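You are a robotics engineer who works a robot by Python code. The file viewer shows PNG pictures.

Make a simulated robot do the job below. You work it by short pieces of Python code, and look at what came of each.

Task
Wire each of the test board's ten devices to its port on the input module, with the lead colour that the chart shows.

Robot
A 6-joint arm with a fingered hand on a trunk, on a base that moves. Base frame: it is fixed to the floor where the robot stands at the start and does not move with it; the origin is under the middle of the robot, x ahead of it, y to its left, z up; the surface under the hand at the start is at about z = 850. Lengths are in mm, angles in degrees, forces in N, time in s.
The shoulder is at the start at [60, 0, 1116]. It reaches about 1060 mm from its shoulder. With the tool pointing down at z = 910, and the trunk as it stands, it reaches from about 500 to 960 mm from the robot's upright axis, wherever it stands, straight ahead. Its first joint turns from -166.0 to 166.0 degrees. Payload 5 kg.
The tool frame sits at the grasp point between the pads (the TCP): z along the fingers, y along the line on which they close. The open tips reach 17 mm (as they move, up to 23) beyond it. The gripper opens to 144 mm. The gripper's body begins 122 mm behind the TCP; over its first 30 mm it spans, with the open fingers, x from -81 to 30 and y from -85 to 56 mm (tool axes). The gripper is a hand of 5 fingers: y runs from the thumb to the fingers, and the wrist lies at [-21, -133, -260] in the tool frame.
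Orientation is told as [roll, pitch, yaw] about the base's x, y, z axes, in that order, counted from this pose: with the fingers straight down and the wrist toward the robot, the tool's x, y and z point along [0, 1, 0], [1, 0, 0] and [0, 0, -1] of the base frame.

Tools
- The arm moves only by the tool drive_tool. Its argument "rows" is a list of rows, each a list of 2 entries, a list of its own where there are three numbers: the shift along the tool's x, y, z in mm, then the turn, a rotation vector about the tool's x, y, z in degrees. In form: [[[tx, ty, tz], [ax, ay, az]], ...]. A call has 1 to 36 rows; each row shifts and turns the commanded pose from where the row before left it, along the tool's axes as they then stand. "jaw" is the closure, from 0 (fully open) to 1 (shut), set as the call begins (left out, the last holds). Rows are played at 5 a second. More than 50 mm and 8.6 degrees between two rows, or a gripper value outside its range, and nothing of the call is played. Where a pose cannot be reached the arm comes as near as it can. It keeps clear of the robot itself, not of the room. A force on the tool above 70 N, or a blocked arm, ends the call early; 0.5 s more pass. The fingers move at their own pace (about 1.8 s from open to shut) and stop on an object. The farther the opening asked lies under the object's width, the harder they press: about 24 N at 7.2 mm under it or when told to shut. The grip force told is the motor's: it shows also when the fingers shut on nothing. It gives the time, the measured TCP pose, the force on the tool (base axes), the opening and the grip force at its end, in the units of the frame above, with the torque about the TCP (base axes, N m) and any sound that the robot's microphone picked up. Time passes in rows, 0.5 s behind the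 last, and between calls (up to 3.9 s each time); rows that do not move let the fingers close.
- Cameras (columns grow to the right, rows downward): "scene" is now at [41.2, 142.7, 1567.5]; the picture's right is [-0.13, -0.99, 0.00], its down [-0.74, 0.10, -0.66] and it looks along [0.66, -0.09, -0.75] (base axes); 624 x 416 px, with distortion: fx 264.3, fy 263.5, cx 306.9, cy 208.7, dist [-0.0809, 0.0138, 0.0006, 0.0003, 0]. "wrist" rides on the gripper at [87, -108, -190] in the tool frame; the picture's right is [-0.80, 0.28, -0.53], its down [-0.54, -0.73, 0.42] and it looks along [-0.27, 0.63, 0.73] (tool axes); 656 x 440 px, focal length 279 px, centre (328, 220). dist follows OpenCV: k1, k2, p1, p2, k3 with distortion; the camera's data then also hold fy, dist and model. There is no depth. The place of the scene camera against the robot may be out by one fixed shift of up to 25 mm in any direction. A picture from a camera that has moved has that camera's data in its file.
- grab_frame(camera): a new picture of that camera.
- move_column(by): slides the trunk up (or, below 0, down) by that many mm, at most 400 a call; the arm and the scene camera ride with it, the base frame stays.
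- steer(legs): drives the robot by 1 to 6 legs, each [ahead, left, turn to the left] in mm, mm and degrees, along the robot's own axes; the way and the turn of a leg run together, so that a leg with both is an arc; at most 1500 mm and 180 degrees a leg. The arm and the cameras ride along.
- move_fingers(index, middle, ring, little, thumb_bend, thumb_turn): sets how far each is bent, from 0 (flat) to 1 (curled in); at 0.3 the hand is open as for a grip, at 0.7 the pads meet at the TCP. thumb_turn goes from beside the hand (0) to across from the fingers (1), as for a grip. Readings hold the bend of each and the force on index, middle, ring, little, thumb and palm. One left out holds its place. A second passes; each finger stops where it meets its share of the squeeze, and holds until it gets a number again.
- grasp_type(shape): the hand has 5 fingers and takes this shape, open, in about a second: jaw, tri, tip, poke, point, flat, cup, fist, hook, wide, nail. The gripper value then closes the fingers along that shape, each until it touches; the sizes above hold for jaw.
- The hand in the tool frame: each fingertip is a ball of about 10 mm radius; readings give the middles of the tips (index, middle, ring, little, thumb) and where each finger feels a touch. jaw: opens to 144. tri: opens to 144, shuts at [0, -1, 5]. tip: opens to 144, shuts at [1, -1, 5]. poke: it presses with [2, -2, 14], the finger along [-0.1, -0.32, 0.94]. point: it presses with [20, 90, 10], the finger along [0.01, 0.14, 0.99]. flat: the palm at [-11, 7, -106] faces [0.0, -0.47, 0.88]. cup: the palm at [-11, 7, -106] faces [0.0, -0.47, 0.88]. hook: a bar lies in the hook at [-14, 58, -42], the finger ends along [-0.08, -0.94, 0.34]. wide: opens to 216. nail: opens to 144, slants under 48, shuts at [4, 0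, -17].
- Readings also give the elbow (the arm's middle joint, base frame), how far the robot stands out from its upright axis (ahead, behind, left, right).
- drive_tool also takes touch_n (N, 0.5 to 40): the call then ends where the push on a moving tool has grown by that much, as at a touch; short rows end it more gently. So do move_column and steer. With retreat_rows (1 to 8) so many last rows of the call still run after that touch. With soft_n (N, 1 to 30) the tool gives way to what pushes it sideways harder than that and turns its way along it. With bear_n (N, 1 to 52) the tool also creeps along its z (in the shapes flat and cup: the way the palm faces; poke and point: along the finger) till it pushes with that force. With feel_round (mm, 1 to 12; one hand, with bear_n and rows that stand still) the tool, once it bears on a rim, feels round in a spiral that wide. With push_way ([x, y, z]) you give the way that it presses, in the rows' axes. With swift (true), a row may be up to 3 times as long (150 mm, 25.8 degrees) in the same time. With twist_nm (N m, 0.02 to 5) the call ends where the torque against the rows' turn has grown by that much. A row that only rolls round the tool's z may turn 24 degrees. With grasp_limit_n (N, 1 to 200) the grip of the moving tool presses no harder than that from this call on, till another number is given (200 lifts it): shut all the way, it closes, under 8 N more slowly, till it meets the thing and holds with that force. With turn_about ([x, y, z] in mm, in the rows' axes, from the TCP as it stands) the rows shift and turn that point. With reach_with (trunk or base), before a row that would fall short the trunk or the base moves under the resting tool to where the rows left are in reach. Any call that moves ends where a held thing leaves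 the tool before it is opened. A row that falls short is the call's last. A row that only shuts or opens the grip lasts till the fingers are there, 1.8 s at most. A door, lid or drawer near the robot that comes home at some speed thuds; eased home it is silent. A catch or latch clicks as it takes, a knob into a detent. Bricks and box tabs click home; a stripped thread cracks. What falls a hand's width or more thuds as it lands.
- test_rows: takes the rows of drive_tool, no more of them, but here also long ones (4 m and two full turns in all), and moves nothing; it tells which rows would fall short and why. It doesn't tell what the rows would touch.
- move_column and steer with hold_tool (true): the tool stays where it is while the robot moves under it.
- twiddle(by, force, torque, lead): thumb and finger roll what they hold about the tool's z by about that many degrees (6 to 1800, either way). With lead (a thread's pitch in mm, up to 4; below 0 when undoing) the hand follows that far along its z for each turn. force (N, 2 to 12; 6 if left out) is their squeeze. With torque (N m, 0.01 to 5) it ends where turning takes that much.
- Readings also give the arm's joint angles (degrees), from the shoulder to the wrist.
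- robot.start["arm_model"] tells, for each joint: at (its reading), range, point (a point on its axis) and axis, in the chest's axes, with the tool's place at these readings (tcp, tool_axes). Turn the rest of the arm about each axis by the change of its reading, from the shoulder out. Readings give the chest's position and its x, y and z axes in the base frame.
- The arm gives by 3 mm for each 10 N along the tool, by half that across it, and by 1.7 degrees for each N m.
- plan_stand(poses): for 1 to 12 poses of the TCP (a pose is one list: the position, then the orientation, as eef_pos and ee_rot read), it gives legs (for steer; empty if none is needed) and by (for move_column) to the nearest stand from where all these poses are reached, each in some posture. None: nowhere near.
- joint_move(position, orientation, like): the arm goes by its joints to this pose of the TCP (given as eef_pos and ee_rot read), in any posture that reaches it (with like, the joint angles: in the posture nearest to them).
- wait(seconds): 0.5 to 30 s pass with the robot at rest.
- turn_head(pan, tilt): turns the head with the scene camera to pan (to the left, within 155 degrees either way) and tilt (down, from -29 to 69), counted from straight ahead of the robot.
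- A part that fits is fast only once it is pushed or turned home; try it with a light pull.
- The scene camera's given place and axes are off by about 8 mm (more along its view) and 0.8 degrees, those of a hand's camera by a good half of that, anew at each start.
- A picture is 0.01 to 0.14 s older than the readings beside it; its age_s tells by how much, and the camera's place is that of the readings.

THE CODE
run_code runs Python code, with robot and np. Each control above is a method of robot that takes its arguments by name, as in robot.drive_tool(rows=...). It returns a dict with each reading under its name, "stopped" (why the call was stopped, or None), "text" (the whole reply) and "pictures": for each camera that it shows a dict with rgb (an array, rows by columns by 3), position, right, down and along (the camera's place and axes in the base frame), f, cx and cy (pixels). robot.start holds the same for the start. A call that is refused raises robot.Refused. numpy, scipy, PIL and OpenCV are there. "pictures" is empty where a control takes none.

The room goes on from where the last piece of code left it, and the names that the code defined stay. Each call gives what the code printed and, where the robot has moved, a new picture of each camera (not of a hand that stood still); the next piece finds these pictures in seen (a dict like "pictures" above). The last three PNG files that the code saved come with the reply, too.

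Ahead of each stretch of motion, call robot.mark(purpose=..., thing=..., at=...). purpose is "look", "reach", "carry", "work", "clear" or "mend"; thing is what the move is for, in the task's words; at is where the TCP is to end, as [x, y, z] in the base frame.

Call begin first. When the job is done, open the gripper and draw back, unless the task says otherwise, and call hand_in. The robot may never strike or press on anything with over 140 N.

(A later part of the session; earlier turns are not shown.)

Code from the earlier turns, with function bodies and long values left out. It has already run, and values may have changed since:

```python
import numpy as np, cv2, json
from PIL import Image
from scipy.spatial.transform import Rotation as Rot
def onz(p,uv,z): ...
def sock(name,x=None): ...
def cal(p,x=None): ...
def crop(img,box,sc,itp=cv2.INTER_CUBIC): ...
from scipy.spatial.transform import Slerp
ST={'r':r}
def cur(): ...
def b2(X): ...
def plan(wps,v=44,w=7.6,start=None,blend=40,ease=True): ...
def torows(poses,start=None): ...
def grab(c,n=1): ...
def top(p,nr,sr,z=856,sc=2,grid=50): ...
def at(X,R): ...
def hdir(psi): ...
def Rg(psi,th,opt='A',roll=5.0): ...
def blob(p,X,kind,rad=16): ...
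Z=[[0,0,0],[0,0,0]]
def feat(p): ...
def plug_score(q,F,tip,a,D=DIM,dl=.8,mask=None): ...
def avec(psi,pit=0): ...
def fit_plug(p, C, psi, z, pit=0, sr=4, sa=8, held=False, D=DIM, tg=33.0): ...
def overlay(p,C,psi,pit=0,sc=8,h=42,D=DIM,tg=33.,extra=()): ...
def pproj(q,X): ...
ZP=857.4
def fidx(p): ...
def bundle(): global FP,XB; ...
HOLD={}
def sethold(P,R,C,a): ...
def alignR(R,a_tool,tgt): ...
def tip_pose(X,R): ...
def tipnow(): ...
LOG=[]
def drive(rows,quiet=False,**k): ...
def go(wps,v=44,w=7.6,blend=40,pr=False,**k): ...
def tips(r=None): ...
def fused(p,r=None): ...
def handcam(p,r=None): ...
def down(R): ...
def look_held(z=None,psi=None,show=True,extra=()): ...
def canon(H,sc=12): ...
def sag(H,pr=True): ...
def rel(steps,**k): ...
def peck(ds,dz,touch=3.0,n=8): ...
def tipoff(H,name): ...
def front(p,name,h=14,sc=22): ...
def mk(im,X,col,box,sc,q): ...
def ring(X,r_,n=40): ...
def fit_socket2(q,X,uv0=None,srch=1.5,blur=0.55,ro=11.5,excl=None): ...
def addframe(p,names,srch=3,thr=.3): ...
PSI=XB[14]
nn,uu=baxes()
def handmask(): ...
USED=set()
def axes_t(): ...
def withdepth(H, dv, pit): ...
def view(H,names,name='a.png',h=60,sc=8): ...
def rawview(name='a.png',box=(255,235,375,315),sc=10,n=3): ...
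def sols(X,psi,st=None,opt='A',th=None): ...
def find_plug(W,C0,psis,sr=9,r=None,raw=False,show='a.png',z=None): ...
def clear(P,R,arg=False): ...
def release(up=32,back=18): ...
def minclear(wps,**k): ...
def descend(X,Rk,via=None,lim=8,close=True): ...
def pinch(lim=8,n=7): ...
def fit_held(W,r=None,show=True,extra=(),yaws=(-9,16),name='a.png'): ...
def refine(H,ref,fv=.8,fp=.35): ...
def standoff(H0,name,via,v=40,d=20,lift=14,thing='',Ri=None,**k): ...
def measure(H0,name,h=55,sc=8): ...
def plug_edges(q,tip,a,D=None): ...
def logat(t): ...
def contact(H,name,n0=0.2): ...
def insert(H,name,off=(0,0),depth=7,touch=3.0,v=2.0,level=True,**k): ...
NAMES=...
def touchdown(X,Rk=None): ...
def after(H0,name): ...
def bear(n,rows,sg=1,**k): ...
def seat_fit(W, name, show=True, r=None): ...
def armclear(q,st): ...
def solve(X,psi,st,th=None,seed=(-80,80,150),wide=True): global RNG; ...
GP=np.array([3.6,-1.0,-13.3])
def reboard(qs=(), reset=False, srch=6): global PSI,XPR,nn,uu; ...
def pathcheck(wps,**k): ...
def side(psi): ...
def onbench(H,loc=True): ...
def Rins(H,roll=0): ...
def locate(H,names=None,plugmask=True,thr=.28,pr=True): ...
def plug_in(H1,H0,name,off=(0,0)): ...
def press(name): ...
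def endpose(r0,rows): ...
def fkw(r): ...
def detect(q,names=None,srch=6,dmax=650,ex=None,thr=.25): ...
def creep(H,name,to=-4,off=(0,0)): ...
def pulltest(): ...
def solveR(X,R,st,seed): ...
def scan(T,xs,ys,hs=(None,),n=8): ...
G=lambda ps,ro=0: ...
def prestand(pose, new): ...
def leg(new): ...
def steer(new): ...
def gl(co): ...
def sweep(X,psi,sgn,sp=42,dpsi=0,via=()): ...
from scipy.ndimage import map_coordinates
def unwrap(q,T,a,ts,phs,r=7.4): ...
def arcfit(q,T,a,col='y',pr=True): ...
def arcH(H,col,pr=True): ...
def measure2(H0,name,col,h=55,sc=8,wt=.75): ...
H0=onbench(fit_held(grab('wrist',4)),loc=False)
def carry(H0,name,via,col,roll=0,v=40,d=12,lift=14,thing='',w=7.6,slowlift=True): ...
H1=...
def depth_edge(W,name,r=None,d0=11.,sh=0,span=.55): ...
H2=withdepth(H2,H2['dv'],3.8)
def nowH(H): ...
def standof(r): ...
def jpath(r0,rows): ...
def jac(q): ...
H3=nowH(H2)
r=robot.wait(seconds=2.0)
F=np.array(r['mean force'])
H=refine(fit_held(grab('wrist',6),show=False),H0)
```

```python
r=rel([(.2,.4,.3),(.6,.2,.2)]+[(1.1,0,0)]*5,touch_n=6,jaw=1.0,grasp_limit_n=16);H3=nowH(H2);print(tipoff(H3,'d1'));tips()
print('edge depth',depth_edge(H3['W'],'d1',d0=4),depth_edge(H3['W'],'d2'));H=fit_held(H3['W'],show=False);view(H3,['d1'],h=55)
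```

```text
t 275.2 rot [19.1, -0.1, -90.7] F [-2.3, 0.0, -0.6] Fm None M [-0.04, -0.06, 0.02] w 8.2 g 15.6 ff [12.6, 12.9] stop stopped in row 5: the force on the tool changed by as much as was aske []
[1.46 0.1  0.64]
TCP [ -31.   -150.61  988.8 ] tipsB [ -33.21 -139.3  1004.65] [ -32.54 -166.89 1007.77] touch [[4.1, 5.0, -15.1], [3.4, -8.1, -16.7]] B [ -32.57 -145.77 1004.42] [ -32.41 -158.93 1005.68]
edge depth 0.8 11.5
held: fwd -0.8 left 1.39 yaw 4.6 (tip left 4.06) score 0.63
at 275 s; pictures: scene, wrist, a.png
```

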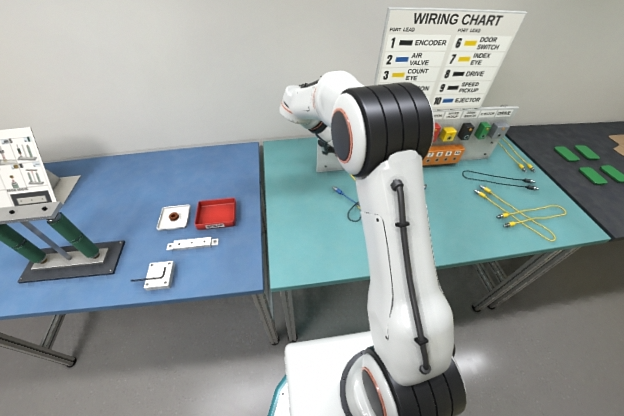

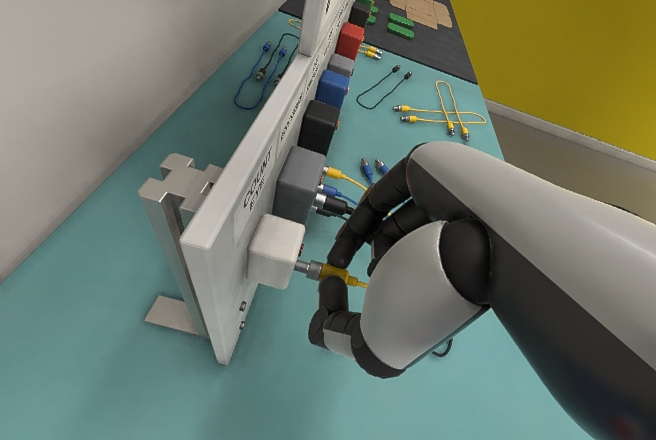

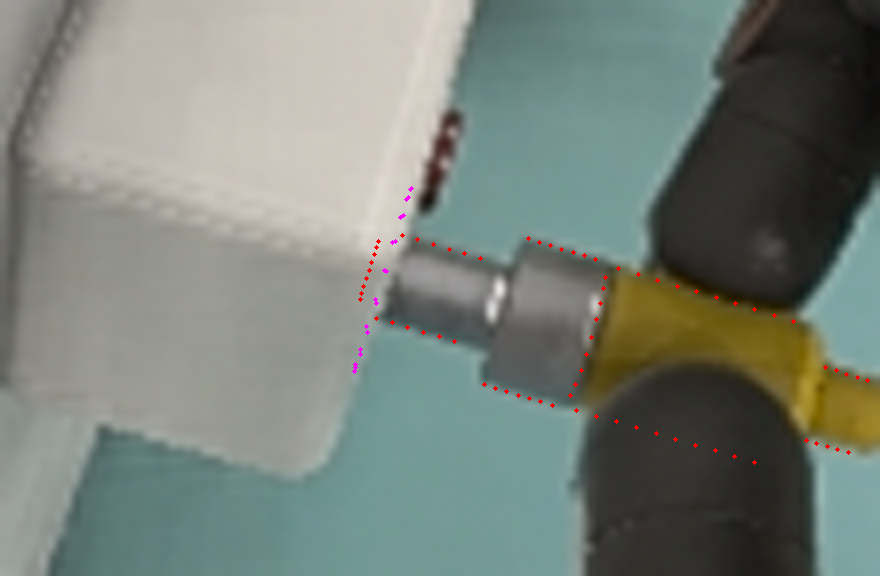

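```python
fr=[r_ for r0,rows,k,r_ in LOG if not r_['stopped'] and not k.get('bear_n') and np.linalg.norm(r_['force'])<1.5]
print('free: F',np.mean([x['force'] for x in fr],0),np.std([x['force'] for x in fr],0),'M',np.mean([x['moment'] for x in fr],0)*1000,np.std([x['moment'] for x in fr],0)*1000,len(fr))
def wrench(n=12):
    rs=[robot.wait(seconds=.5) for i in range(n)];ST['r']=rs[-1]
    F=np.mean([x['mean force'] for x in rs],0);M=np.mean([x['moment'] for x in rs],0)*1000;print('Fn series',np.round([np.array(x['mean force'])@nn for x in rs],1).tolist());return F,M
def contact(F,M):
    d=tipnow()-cur()[0];Mt=M-np.cross(d,F);fn=F@nn
    # r x F with r in the face plane and F along n
    rs=np.cross(nn,Mt)/fn;print('F',np.round([fn,F@uu,F[2]],2),'M about tip',Mt.round(0),'contact from tip centre: s %.1f z %.1f'%(rs@uu,rs[2]));return rs
r=rel([(.8,0,0),(.6,0,0)],quiet=True)
F,M=wrench(12);contact(F,M)
```

```text
free: F [0.08 0.08 0.01] [0.39 0.43 0.43] M [-1.94  1.39  1.94] [21.06 22.75 22.34] 36
Fn series [-5.9, -6.0, -6.2, -6.6, -6.2, -6.2, -6.6, -6.6, -6.0, -6.2, -6.9, -6.7]
F [-6.33 -0.88  1.07] M about tip [ -4.  19. -33.] contact from tip centre: s 5.2 z -3.0
at 282 s; pictures: scene, wrist
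```

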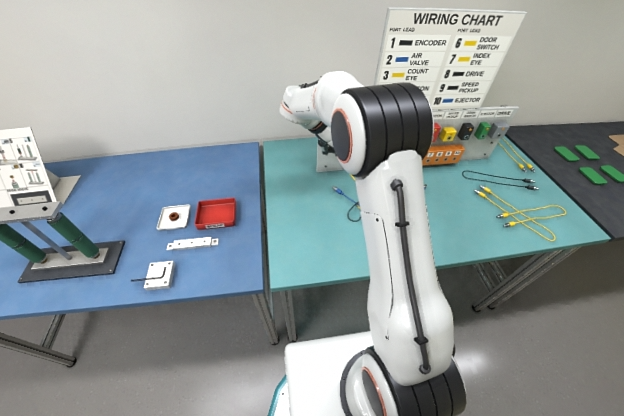

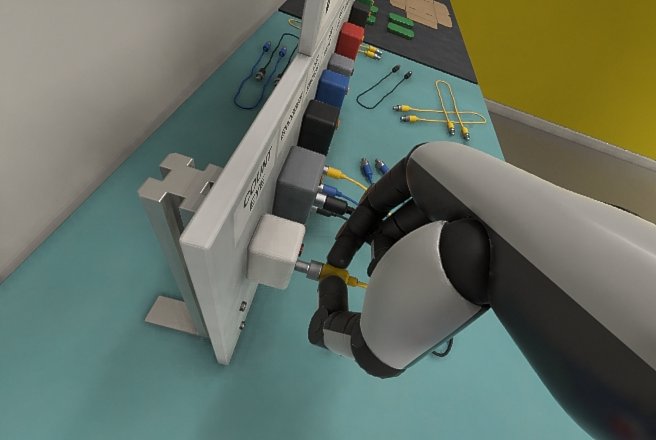

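```python
rel([(-1.6,-.5,.6),(-.6,-.8,.9)],quiet=True)
r=rel([(.7,0,0)]+[(1.1,0,0)]*6,touch_n=6);H3=nowH(H2);print(tipoff(H3,'d1'));tips()
print('edge depth',depth_edge(H3['W'],'d1',d0=4),depth_edge(H3['W'],'d2'));H=fit_held(H3['W'],show=False);view(H3,['d1'],h=55)
```

```text
t 284.8 rot [19.1, 0.0, -90.6] F [-1.9, -0.3, -0.3] Fm None M [0.01, 0.0, 0.01] w 6.8 g 13.5 ff [11.2, 10.5] stop stopped in row 5: the force on the tool changed by as much as was aske []
[ 0.91 -1.05  1.41]
TCP [ -31.55 -151.26  989.2 ] tipsB [ -33.74 -139.92 1005.03] [ -31.76 -168.27 1007.9 ] touch [[4.0, 5.3, -14.2], [2.7, -9.7, -14.4]] B [ -32.94 -146.08 1003.93] [ -32.72 -161.13 1003.69]
edge depth 0.5 11.2
held: fwd -0.7 left 2.13 yaw -1.0 (tip left 1.54) score 0.63
at 285 s; pictures: scene, wrist, a.png
```

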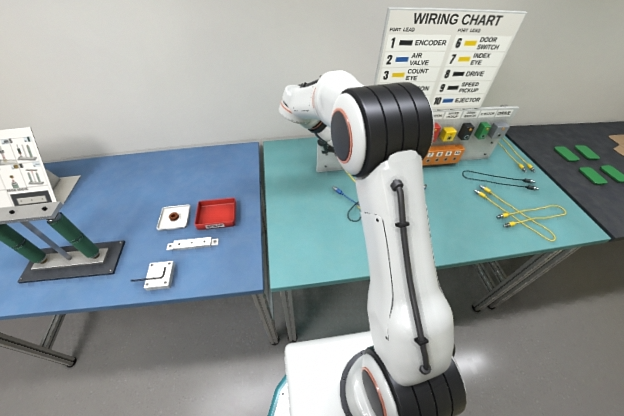

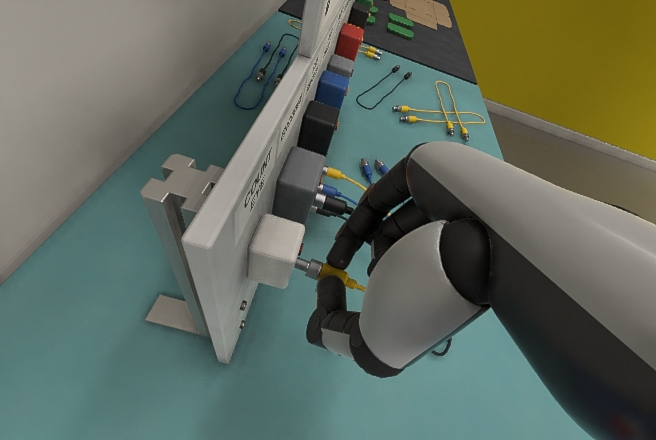

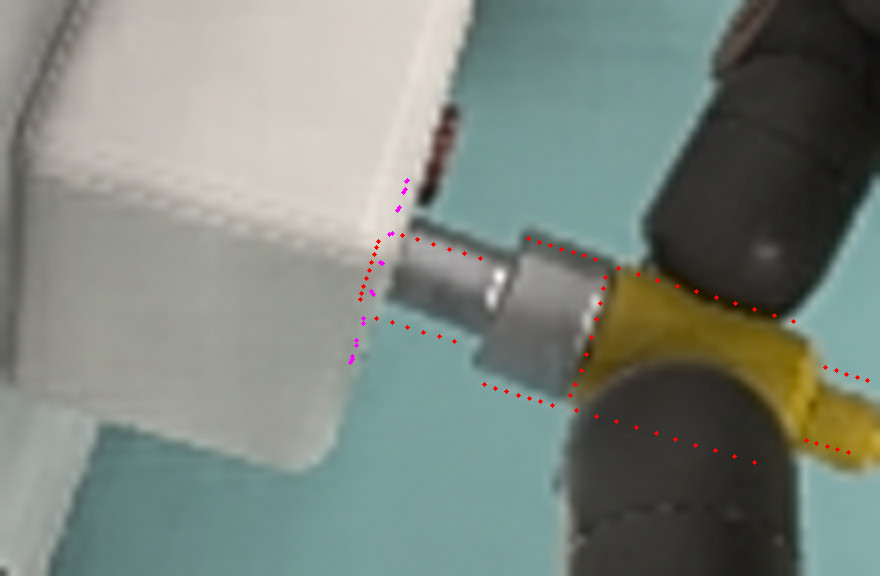

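```python
Hc=refine(fit_held(grab('wrist',6),show=False),H0);arcH(Hc,'y')
robot.mark(purpose='mend',thing='yellow plug missed the COUNT EYE socket',at=(cur()[0]-nn*6).tolist())
rel([(-2.5,0,0),(-2.5,0,0),(-1.5,0,0)]);tips()
H4=measure2(H0,'d1','y')
ims=[]
for H in(H0,H1,H2,H4):
    q=cal(H['q']);a=H['R']@H['a'];T_=H['P']+H['R']@H['c']+33*a;v=q['position']-T_;v-=a*(v@a);v/=np.linalg.norm(v);l=np.cross(v,a)
    ts=np.arange(-4,60,.06);ys=np.arange(-9,9,.06);X=T_[None,None]-ts[None,:,None]*a+ys[:,None,None]*l;uv=pproj(q,X.reshape(-1,3))
    U=np.stack([map_coordinates(q['rgb'][...,c].astype(float),[uv[:,1],uv[:,0]],order=3).reshape(X.shape[:2]) for c in range(3)],-1);ims.append(255*(np.clip(U,0,255)/255)**.75)
Image.fromarray(np.vstack(ims).astype(np.uint8)).save('b.png')
```

```text
held: fwd -0.7 left 2.14 yaw -1.0 (tip left 1.55) score 0.62
t0 21.79 toward-cam 2.3 deg, in-image -1.4 deg, rms 0.063
t 285.7 rot [19.1, -0.1, -90.6] F [0.5, 0.4, -0.2] Fm None M [0.02, 0.02, 0.01] w 6.4 g 7.1 ff [7.1, 6.5] stop  []
TCP [ -36.97 -153.46  988.9 ] tipsB [ -39.16 -142.15 1004.75] [ -37.18 -170.5  1007.57] touch [[4.0, 5.6, -13.8], [3.5, -9.6, -14.9]] B [ -38.26 -147.99 1003.26] [ -37.56 -163.2  1004.11]
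held: fwd -0.6 left 2.56 yaw 0.4 (tip left 2.81) score 0.66
no sockets
t0 21.73 toward-cam 2.7 deg, in-image -0.1 deg, rms 0.039
dv -3.07 pit 6.80 (arc +7.0) tip [-6.07 -1.4   1.36] w 6.4
at 286 s; pictures: scene, wrist, a.png, b.png
```

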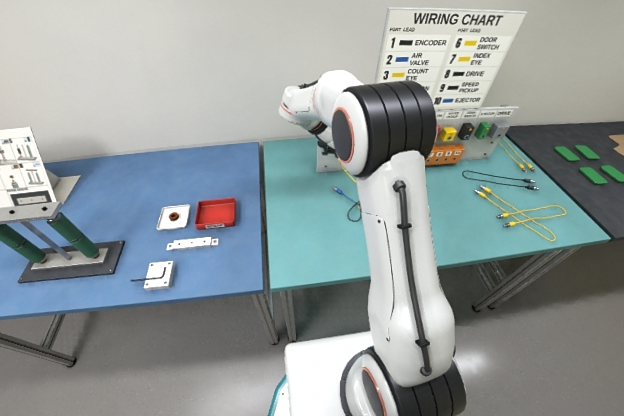

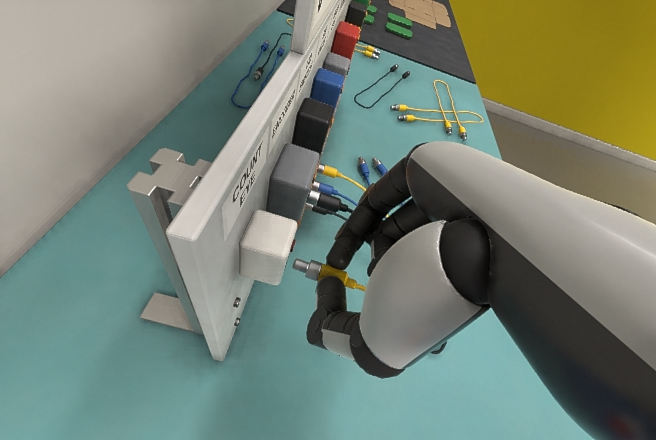

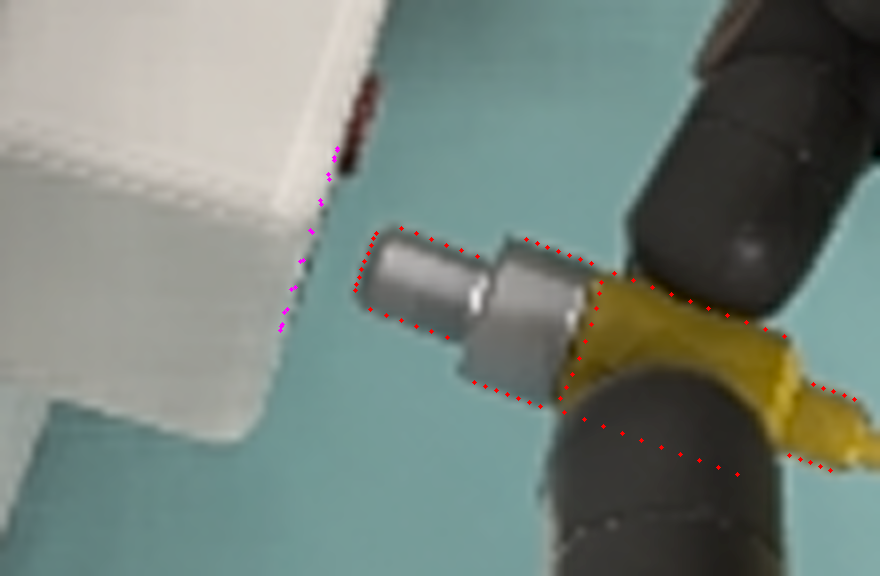

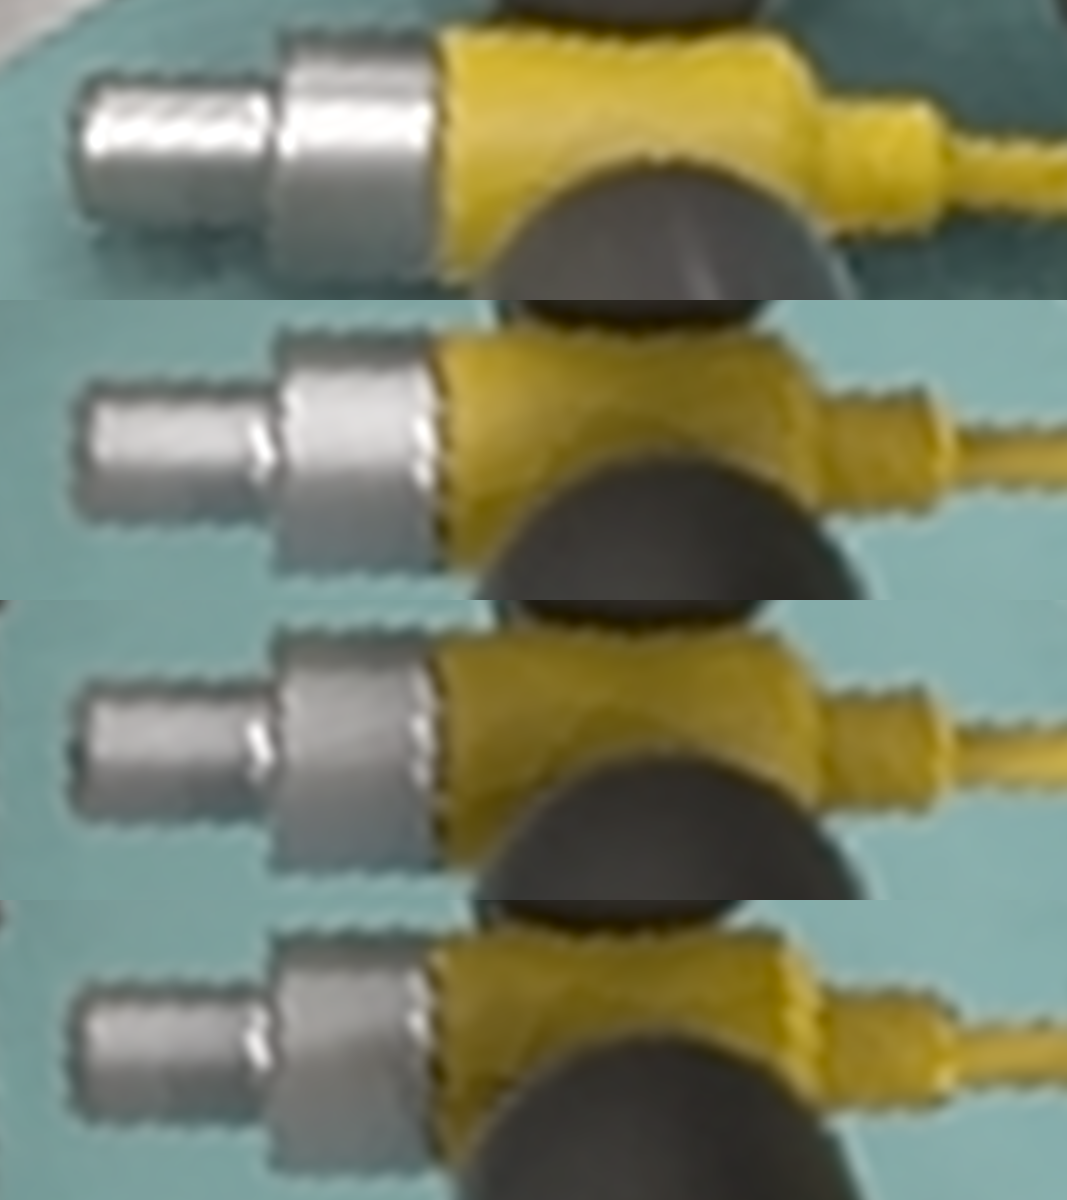

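```python
def measure3(H0,name,h=55,sc=8):
    y=H0['x'][2];H=refine(locate(fit_held(grab('wrist',3),show=False,yaws=(min(y,4)-9,max(y,4)+8))),H0)
    print('dv %.2f pit %.2f'%(H['dv'],H['pit']),'tip',tipoff(H,name),'w',ST['r']['width']);view(H,[name],h=h,sc=sc);return H
measure2=lambda H0,name,col=None:measure3(H0,name)
def feed(H,name,o=(0,0),off=(0,0),to=4.0,touch=2.0,align=1.,**k):
    # o: reading minus commanded pose (s,z); off: where to aim from the socket's middle
    HOLD['c'],HOLD['a']=H['c'],H['a'];s0=(H['P']-uu*o[0]-[0,0,o[1]],H['R']);Ri=alignR(H['R'],H['a'],nn);Ri=Slerp([0,1],Rot.from_matrix([H['R'],Ri]))(align).as_matrix()
    S_=sock(name)+uu*off[0]+[0,0,off[1]];t0=s0[0]+s0[1]@(H['c']+33*H['a']);n0=(t0-S_)@nn;n1=max(n0+.4,-4.2)
    lat=np.linalg.norm(t0-S_-nn*n0);nm=n0+(n1-n0)*.6
    pp=plan([tip_pose(S_+nn*nm,Ri),tip_pose(S_+nn*n1,Ri)],v=4.,w=2,start=s0,blend=1,ease=False)
    pp+=[tip_pose(S_+nn*x,Ri) for x in np.linspace(n1,to,int(np.ceil((to-n1)/1.25))+1)[1:]]
    robot.mark(purpose='work',thing='plug into '+NAMES[name],at=tip_pose(S_+nn*12,Ri)[0].tolist())
    r=drive(torows(pp,s0),touch_n=touch,**k);G_=nowH(H);d=depth_edge(G_['W'],name,d0=2);print('rows',len(pp),'tip',tipoff(G_,name),'edge depth',d);tips();fit_held(G_['W'],show=False,yaws=(-12,14));view(G_,[name],h=55);return d
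H4=measure3(H0,'d1')
d=feed(H4,'d1',o=(-1.2,-.85),to=5,touch=2.5)
```

```text
held: fwd -0.6 left 2.56 yaw 0.4 (tip left 2.81) score 0.66
no sockets
dv -3.07 pit 2.20 tip [-6.18  0.01 -1.26] w 6.4
t 288.2 rot [19.6, -0.3, -86.7] F [-0.7, -1.4, -0.1] Fm None M [0.02, 0.01, -0.06] w 6.1 g 11.1 ff [9.7, 8.5] stop stopped in row 10: the force on the tool changed by as much as was ask []
rows 11 tip [ 2.15 -0.27 -1.42] edge depth 2.2
TCP [ -29.02 -151.43  988.2 ] tipsB [ -30.57 -140.06 1004.08] [ -30.65 -167.09 1006.36] touch [[5.3, 4.9, -10.3], [1.4, -8.3, -10.8]] B [ -27.64 -146.55  999.71] [ -31.05 -159.86  998.8 ]
held: fwd -0.8 left 3.02 yaw -2.4 (tip left 1.65) score 0.58
at 288 s; pictures: scene, wrist, a.png
```

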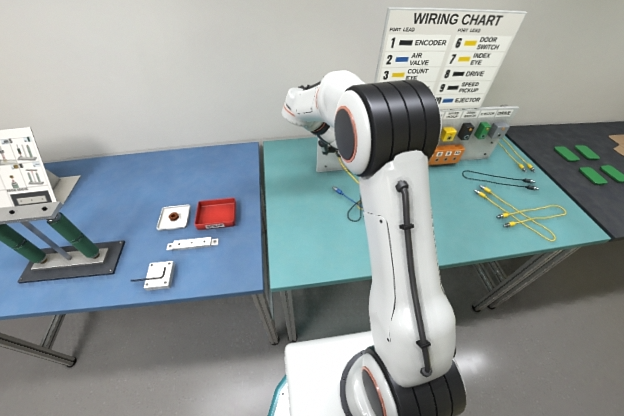

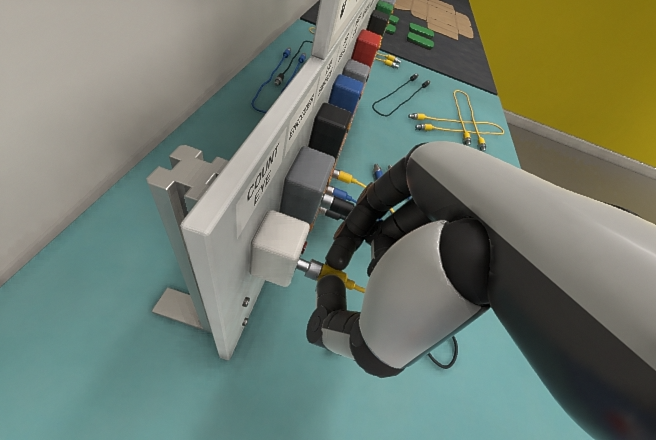

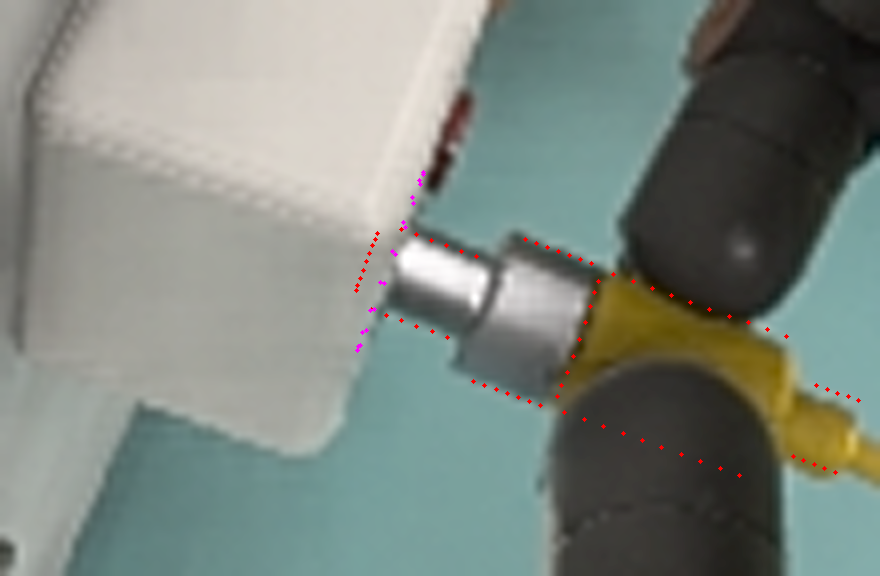

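```python
r=rel([(.6,.5,.5),(.8,.4,.4)]+[(1.1,0,0)]*5,touch_n=7,jaw=1.0,grasp_limit_n=18);H5=nowH(H4);print(tipoff(H5,'d1'));tips()
print('edge depth',depth_edge(H5['W'],'d1',d0=6));H=fit_held(H5['W'],show=False,yaws=(-12,12));view(H5,['d1'],h=55)
```

```text
t 290.0 rot [19.6, -0.4, -86.6] F [-7.2, 0.6, 0.3] Fm None M [-0.03, -0.06, 0.05] w 5.6 g 18.4 ff [14.7, 15.6] stop  []
[ 6.94 -0.07 -0.01]
TCP [ -24.53 -151.13  989.7 ] tipsB [ -26.06 -139.78 1005.6 ] [ -27.21 -167.45 1007.77] touch [[-0.1, 4.7, -9.7], [4.2, -8.4, -9.7]] B [ -28.02 -146.6   998.84] [ -23.57 -159.58 1000.19]
edge depth 5.5
held: fwd -2.1 left 3.26 yaw 0.4 (tip left 3.52) score 0.55
at 290 s; pictures: scene, wrist, a.png
```

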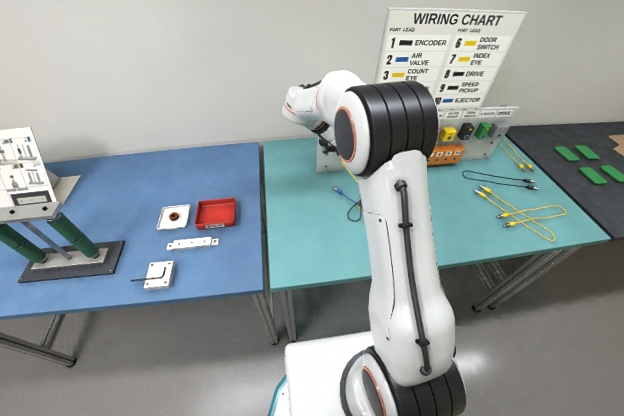

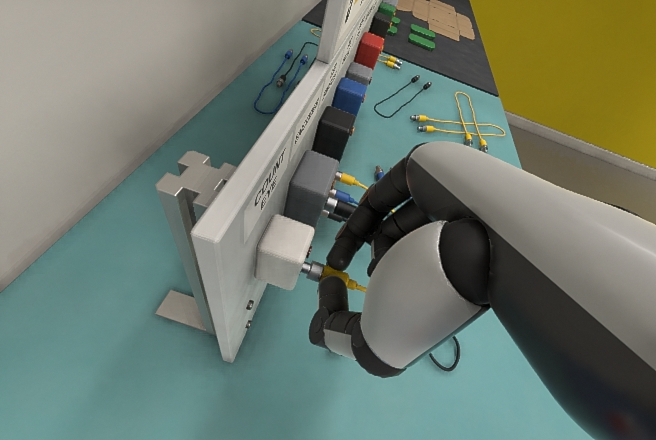

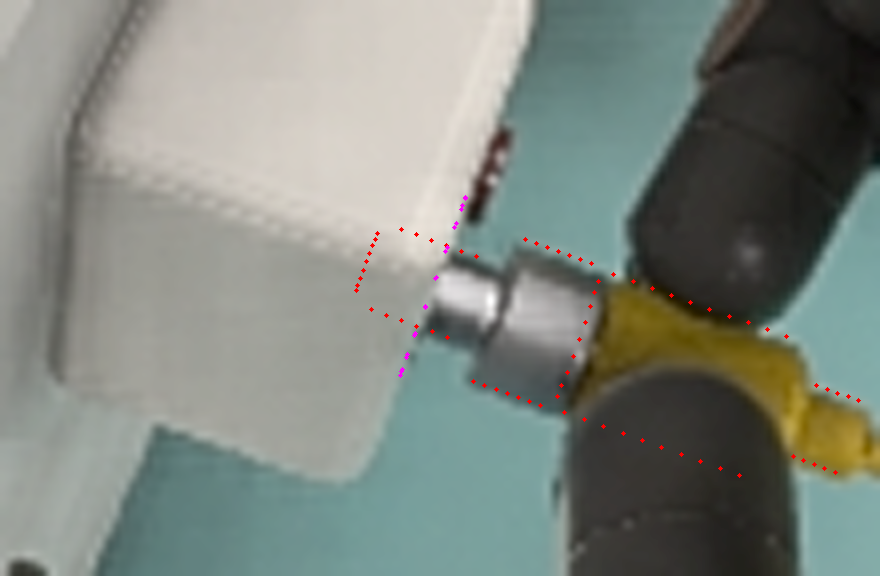

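```python
r=rel([(0.3,0,0)]+[(1.8,0,0)]*6+[(0,0,0)]*2,touch_n=20,jaw=1.0,grasp_limit_n=24);tips()
W=grab('wrist',2);print('edge depth',depth_edge(W,'d1'),depth_edge(W,'d2'));x=seat_fit(W,'d1')
```

```text
t 292.0 rot [19.8, -0.4, -86.8] F [-12.9, 1.2, 3.1] Fm [-12.32, 1.19, 2.23] M [0.04, -0.1, 0.06] w 3.9 g 23.6 ff [23.0, 27.7] stop  []
TCP [ -14.63 -150.73  990.9 ] tipsB [ -15.29 -139.06 1007.36] [ -18.   -166.88 1008.19] touch [[-0.5, 5.0, -7.2], [-1.0, -8.2, -8.6]] B [ -17.7  -145.88  997.54] [ -18.19 -159.11  998.6 ]
edge depth 5.9 11.3
seat: depth 7.0 nose-left -2.4 shift -0.6 score 0.43
at 292 s; pictures: scene, wrist, a.png
```

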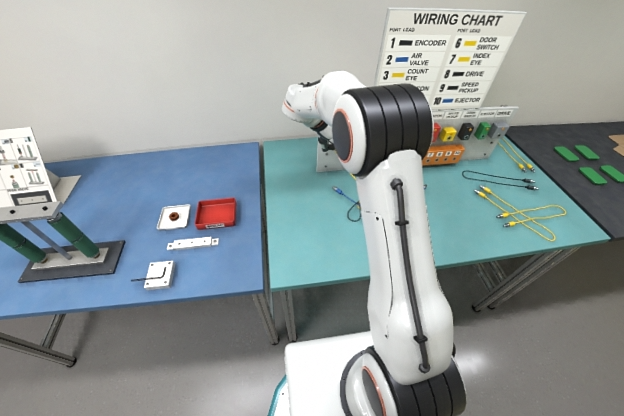

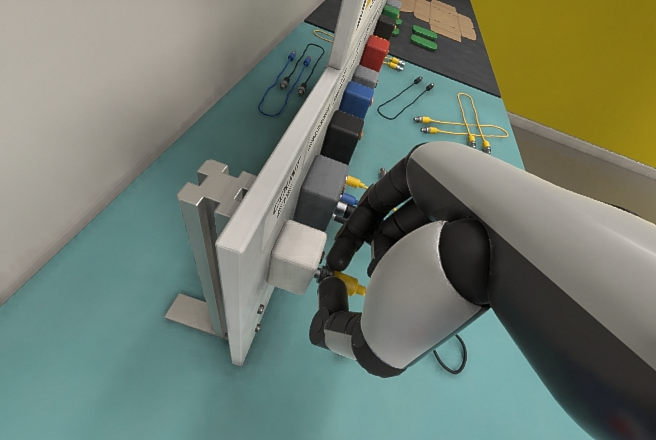

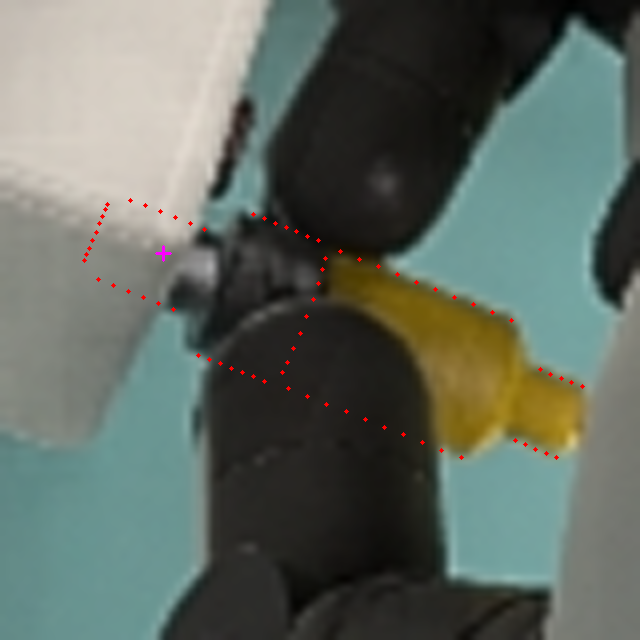

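```python
def cmdpose():
    r=ST['r'];P,R=cur();F=np.array(r.get('mean force') or r['force']);z=R[:,2];return (P-(.15*F+.15*z*(z@F))*1.25,R)
def regrip(name,depth=6.,t=35,dz=-.6,R=None):
    s0=cmdpose();R=s0[1] if R is None else R;T_=at(sock(name)+nn*(depth-t)+[0,0,dz],R);print('shift',b2(T_[0])-b2(s0[0]))
    robot.mark(purpose='mend',thing='take the plug in '+NAMES[name]+' deeper between the pads',at=T_[0].tolist())
    p1=(s0[0]+(cur()[0]-s0[0])*.8,s0[1]);pp=[p1,p1]+plan([T_],v=5.5,w=2.5,start=p1,ease=False)
    drive(torows(pp,s0),jaw=.87,quiet=True);P,R_=cur();print('GP off',b2(P+R_@GP)-b2(sock(name)))
    W=grab('wrist',1);d=depth_edge(W,name,d0=depth);print('depth',d)
    if abs(d-depth)>2.5: seat_fit(W,name);return False
    drive([Z]*4,jaw=1.0,grasp_limit_n=24);tips();return True
regrip('d1',R=G(PSI-3));x=seat_fit(grab('wrist',2),'d1')
```

```text
shift [-15.46  -1.26  -3.45]
GP off [-28.52  -0.7   -1.11]
depth 6.7
t 295.1 rot [21.5, 0.0, -87.7] F [-0.4, -2.2, -0.5] Fm [-0.13, -0.24, -0.02] M [0.01, 0.02, -0.01] w 9.0 g 24.4 ff [18.5, 17.2] stop  []
TCP [ -27.44 -152.3   984.7 ] tipsB [ -28.4  -138.23 1002.55] [ -31.02 -167.79 1003.4 ] touch [[4.6, 7.4, -14.9], [2.8, -7.4, -16.7]] B [ -28.99 -144.96 1000.25] [ -30.58 -159.86 1001.26]
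seat: depth 6.3 nose-left 0.1 shift -0.5 score 0.56
at 295 s; pictures: scene, wrist, a.png
```

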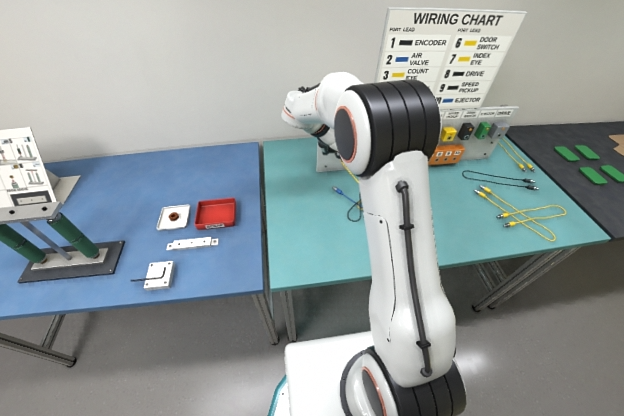

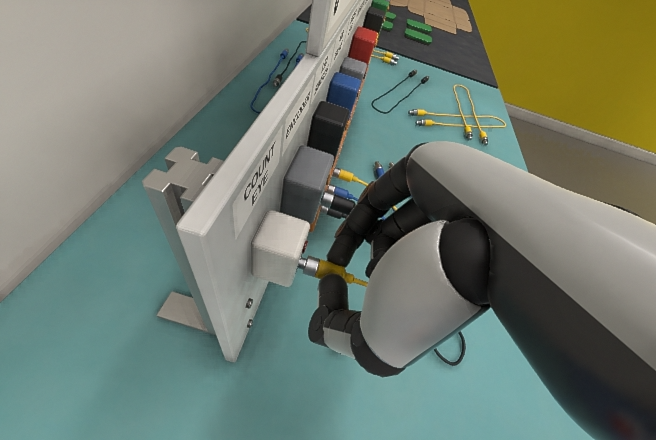

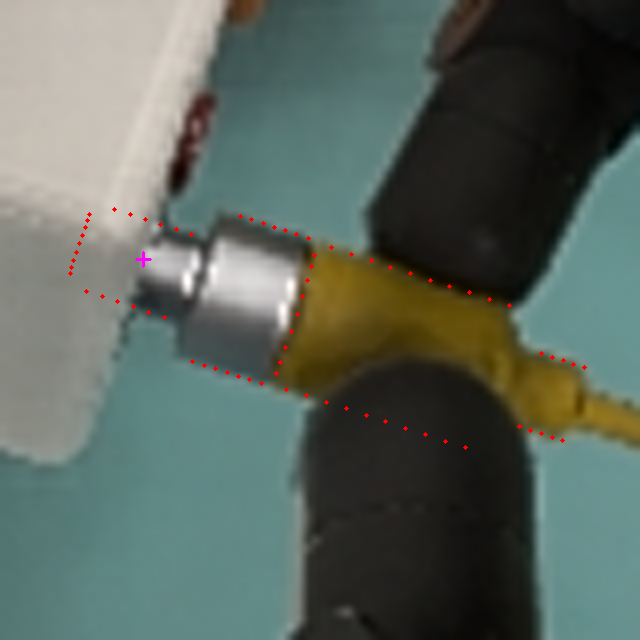

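```python
def home(name,travel=13.5):
    robot.mark(purpose='work',thing='press the plug home in '+NAMES[name],at=(cur()[0]+nn*7).tolist())
    n=int(np.ceil(travel/2.3));r=rel([(travel/n,0,0)]*n+[(0,0,0)]*2,touch_n=30,jaw=1.0,grasp_limit_n=24);tips()
    W=grab('wrist',2);print('edge depth',depth_edge(W,name));seat_fit(W,name)
    return 'snap' in str(r.get('heard'))
def pull(name):
    r=ST['r'];f=-np.array(r.get('mean force') or r['force'])@nn;b=(f+4)*.40
    r=rel([(-b*.45,0,0),(-b*.35,0,0),(-b*.2,0,0),(0,0,0),(0,0,0),(0,0,0)]);W=grab('wrist',2);d=depth_edge(W,name);f=np.array(r['mean force'])@nn;print('pull %.1f N, edge depth'%f,d);seat_fit(W,name);return f,d
ok=home('d1')
if ok: pull('d1')
```

```text
t 297.0 rot [21.5, 0.1, -87.9] F [-16.6, -2.4, 1.4] Fm [-15.42, -2.57, 1.18] M [0.02, -0.28, -0.05] w 8.4 g 24.3 ff [20.0, 19.3] stop  [('heard', 'snap')]
TCP [ -18.08 -151.35  986.5 ] tipsB [ -20.31 -137.02 1003.53] [ -23.23 -165.31 1004.73] touch [[4.2, 7.6, -15.0], [0.4, -7.0, -16.8]] B [ -20.08 -143.82 1001.98] [ -23.49 -158.62 1002.29]
edge depth 11.4
seat: depth 11.2 nose-left 1.6 shift 0.3 score 0.54
t 298.5 rot [21.6, 0.0, -87.8] F [-0.4, -0.1, -0.3] Fm [-1.33, -0.51, 0.73] M [-0.03, -0.01, 0.03] w 8.1 g 23.7 ff [18.9, 18.6] stop  []
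pull -1.4 N, edge depth 11.5
seat: depth 11.4 nose-left 0.3 shift -0.4 score 0.53
at 299 s; pictures: scene, wrist, a.png
```

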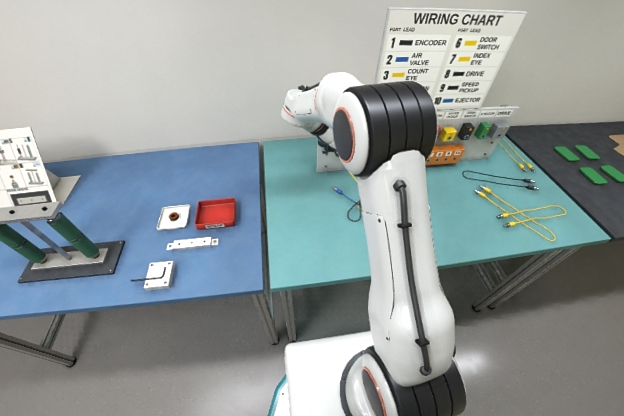

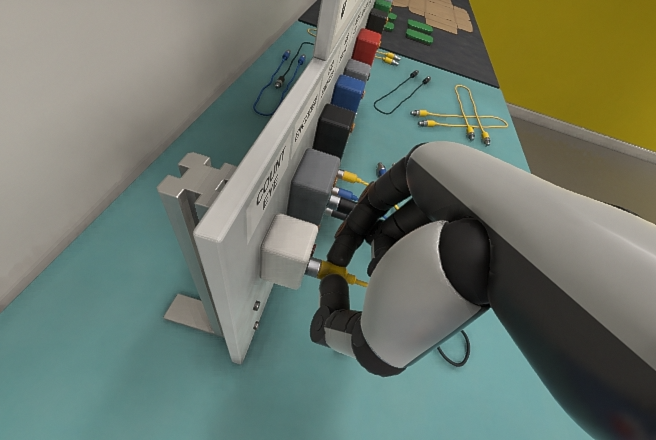

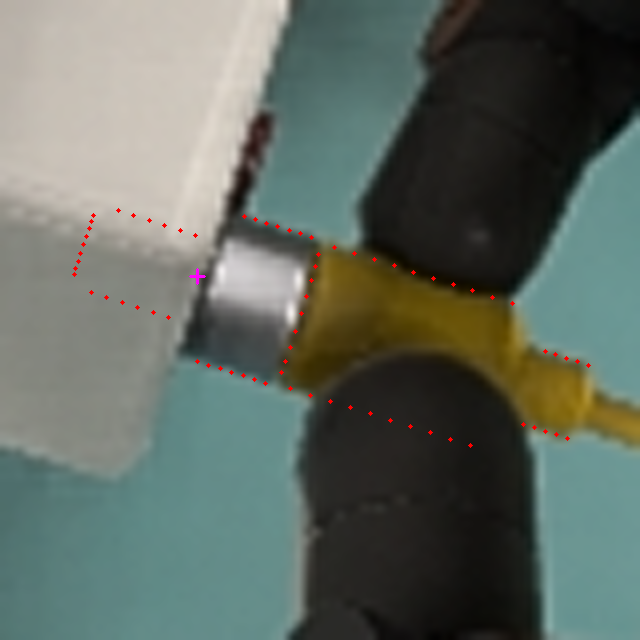

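```python
r=rel([(-1.5,0,0),(-1.,0,0),(0,0,0),(0,0,0),(0,0,0)]);W=grab('wrist',2);print(depth_edge(W,'d1'));USED.add('d1')
def pull(name):
    r=ST['r'];f=-np.array(r.get('mean force') or r['force'])@nn;b=(f+4)*.50
    r=rel([(-b*.45,0,0),(-b*.35,0,0),(-b*.2,0,0),(0,0,0),(0,0,0),(0,0,0)]);W=grab('wrist',2);d=depth_edge(W,name);f=np.array(r['force'])@nn;print('pull %.1f N, edge depth'%f,d);seat_fit(W,name);return f,d
S=grab('scene',3)
Image.fromarray(top(S,(-460,60),(-300,560),sc=1.5)).save('b.png')
Image.fromarray(crop(W['rgb'],(330,120,480,230),7)).save('c.png')
```

```text
t 299.6 rot [21.7, -0.2, -87.6] F [3.9, 1.8, 0.1] Fm [3.59, 1.84, -0.4] M [-0.06, 0.09, 0.06] w 7.9 g 23.7 ff [18.3, 19.4] stop  []
11.3
at 300 s; pictures: scene, wrist, b.png, c.png
```

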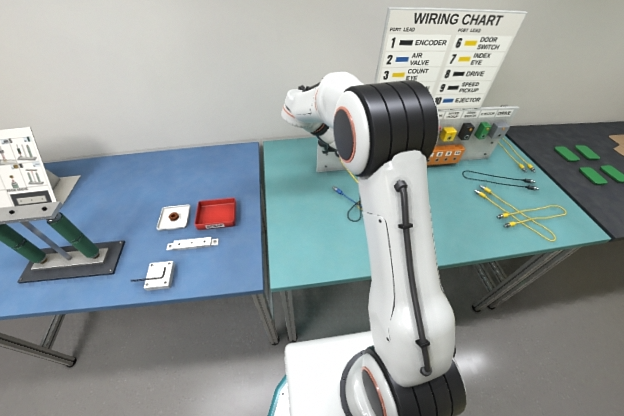

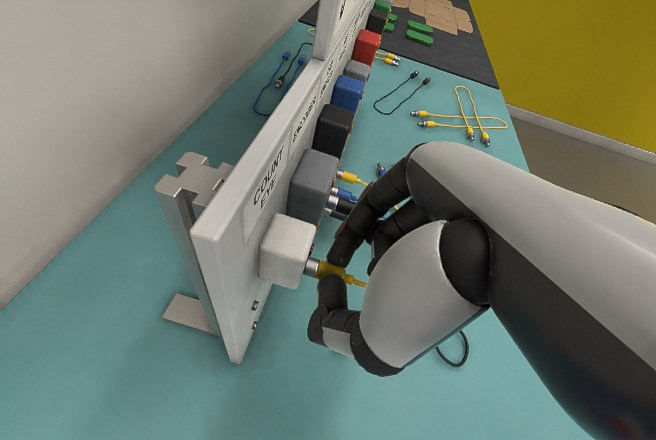

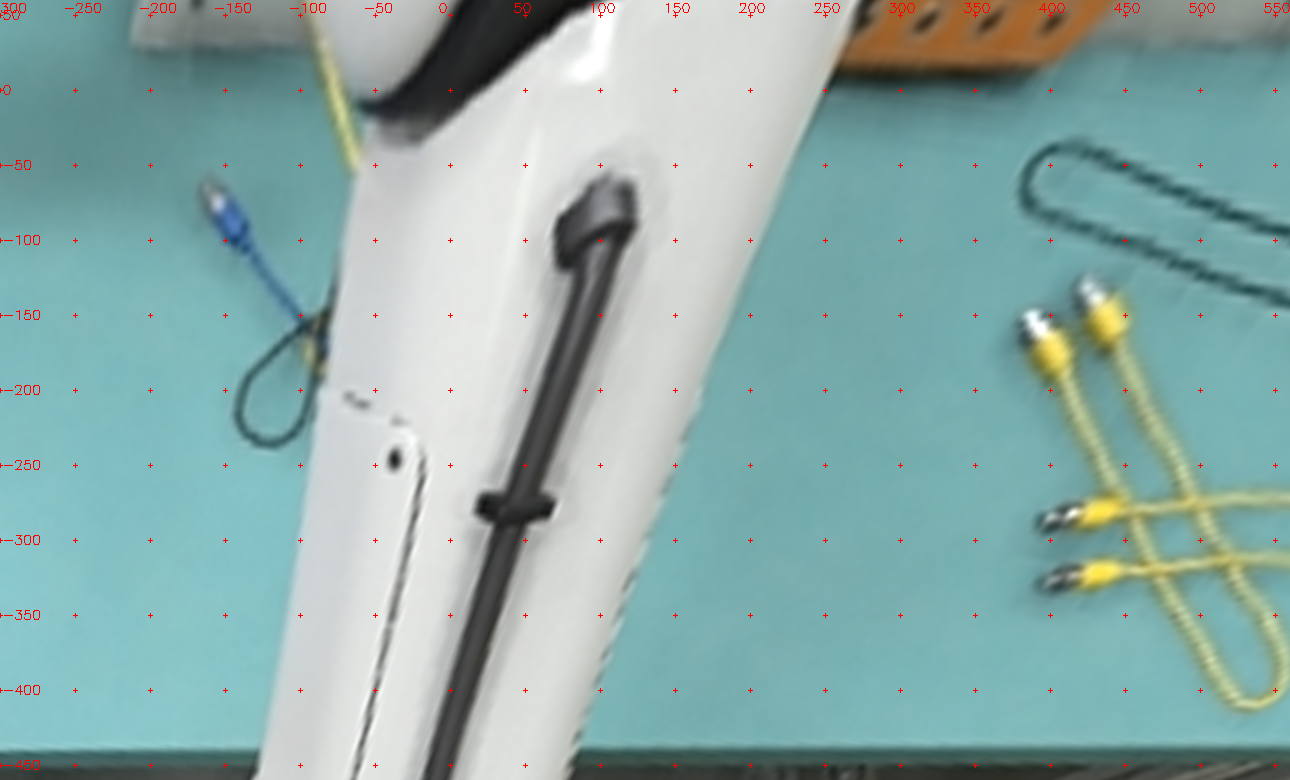

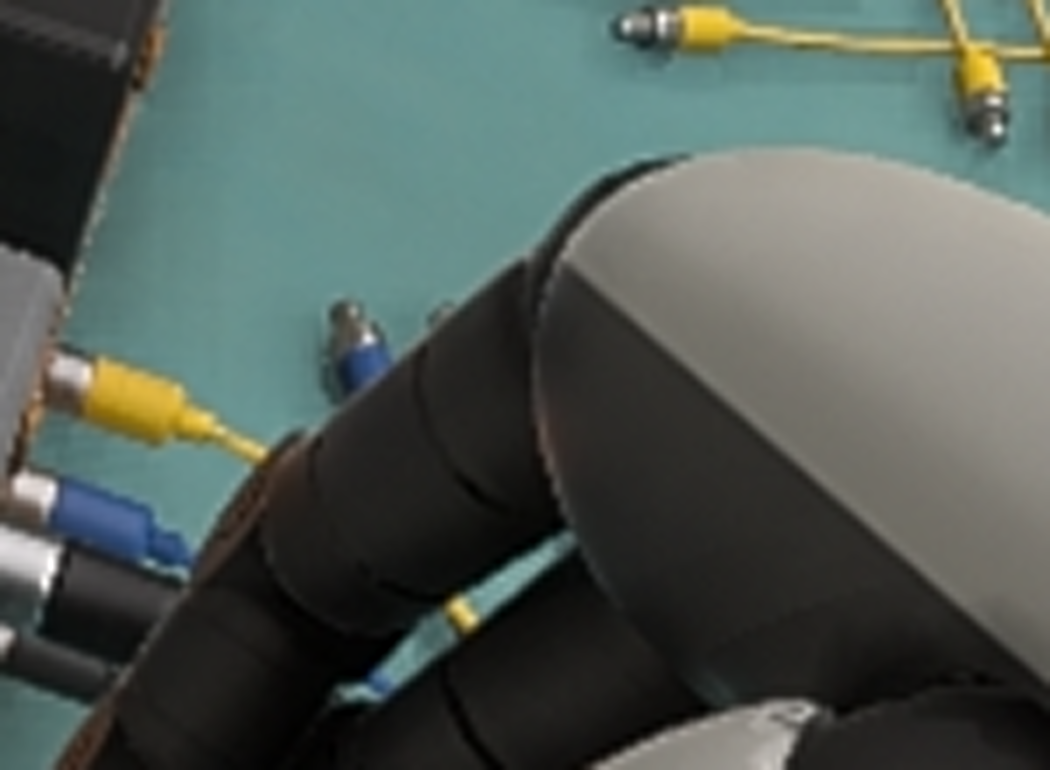

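```python
q=H1['q'];Image.fromarray(top(q,(-260,40),(20,320),sc=3.5,grid=25)).save('c.png')
for uv in[(366,164),(381,165)]: print(b2(onz(cal(q),uv,ZP)) if True else 0)
```

```text
[-81.74 174.04 857.4 ]
[-111.18  184.16  857.4 ]
at 300 s; pictures: c.png
```

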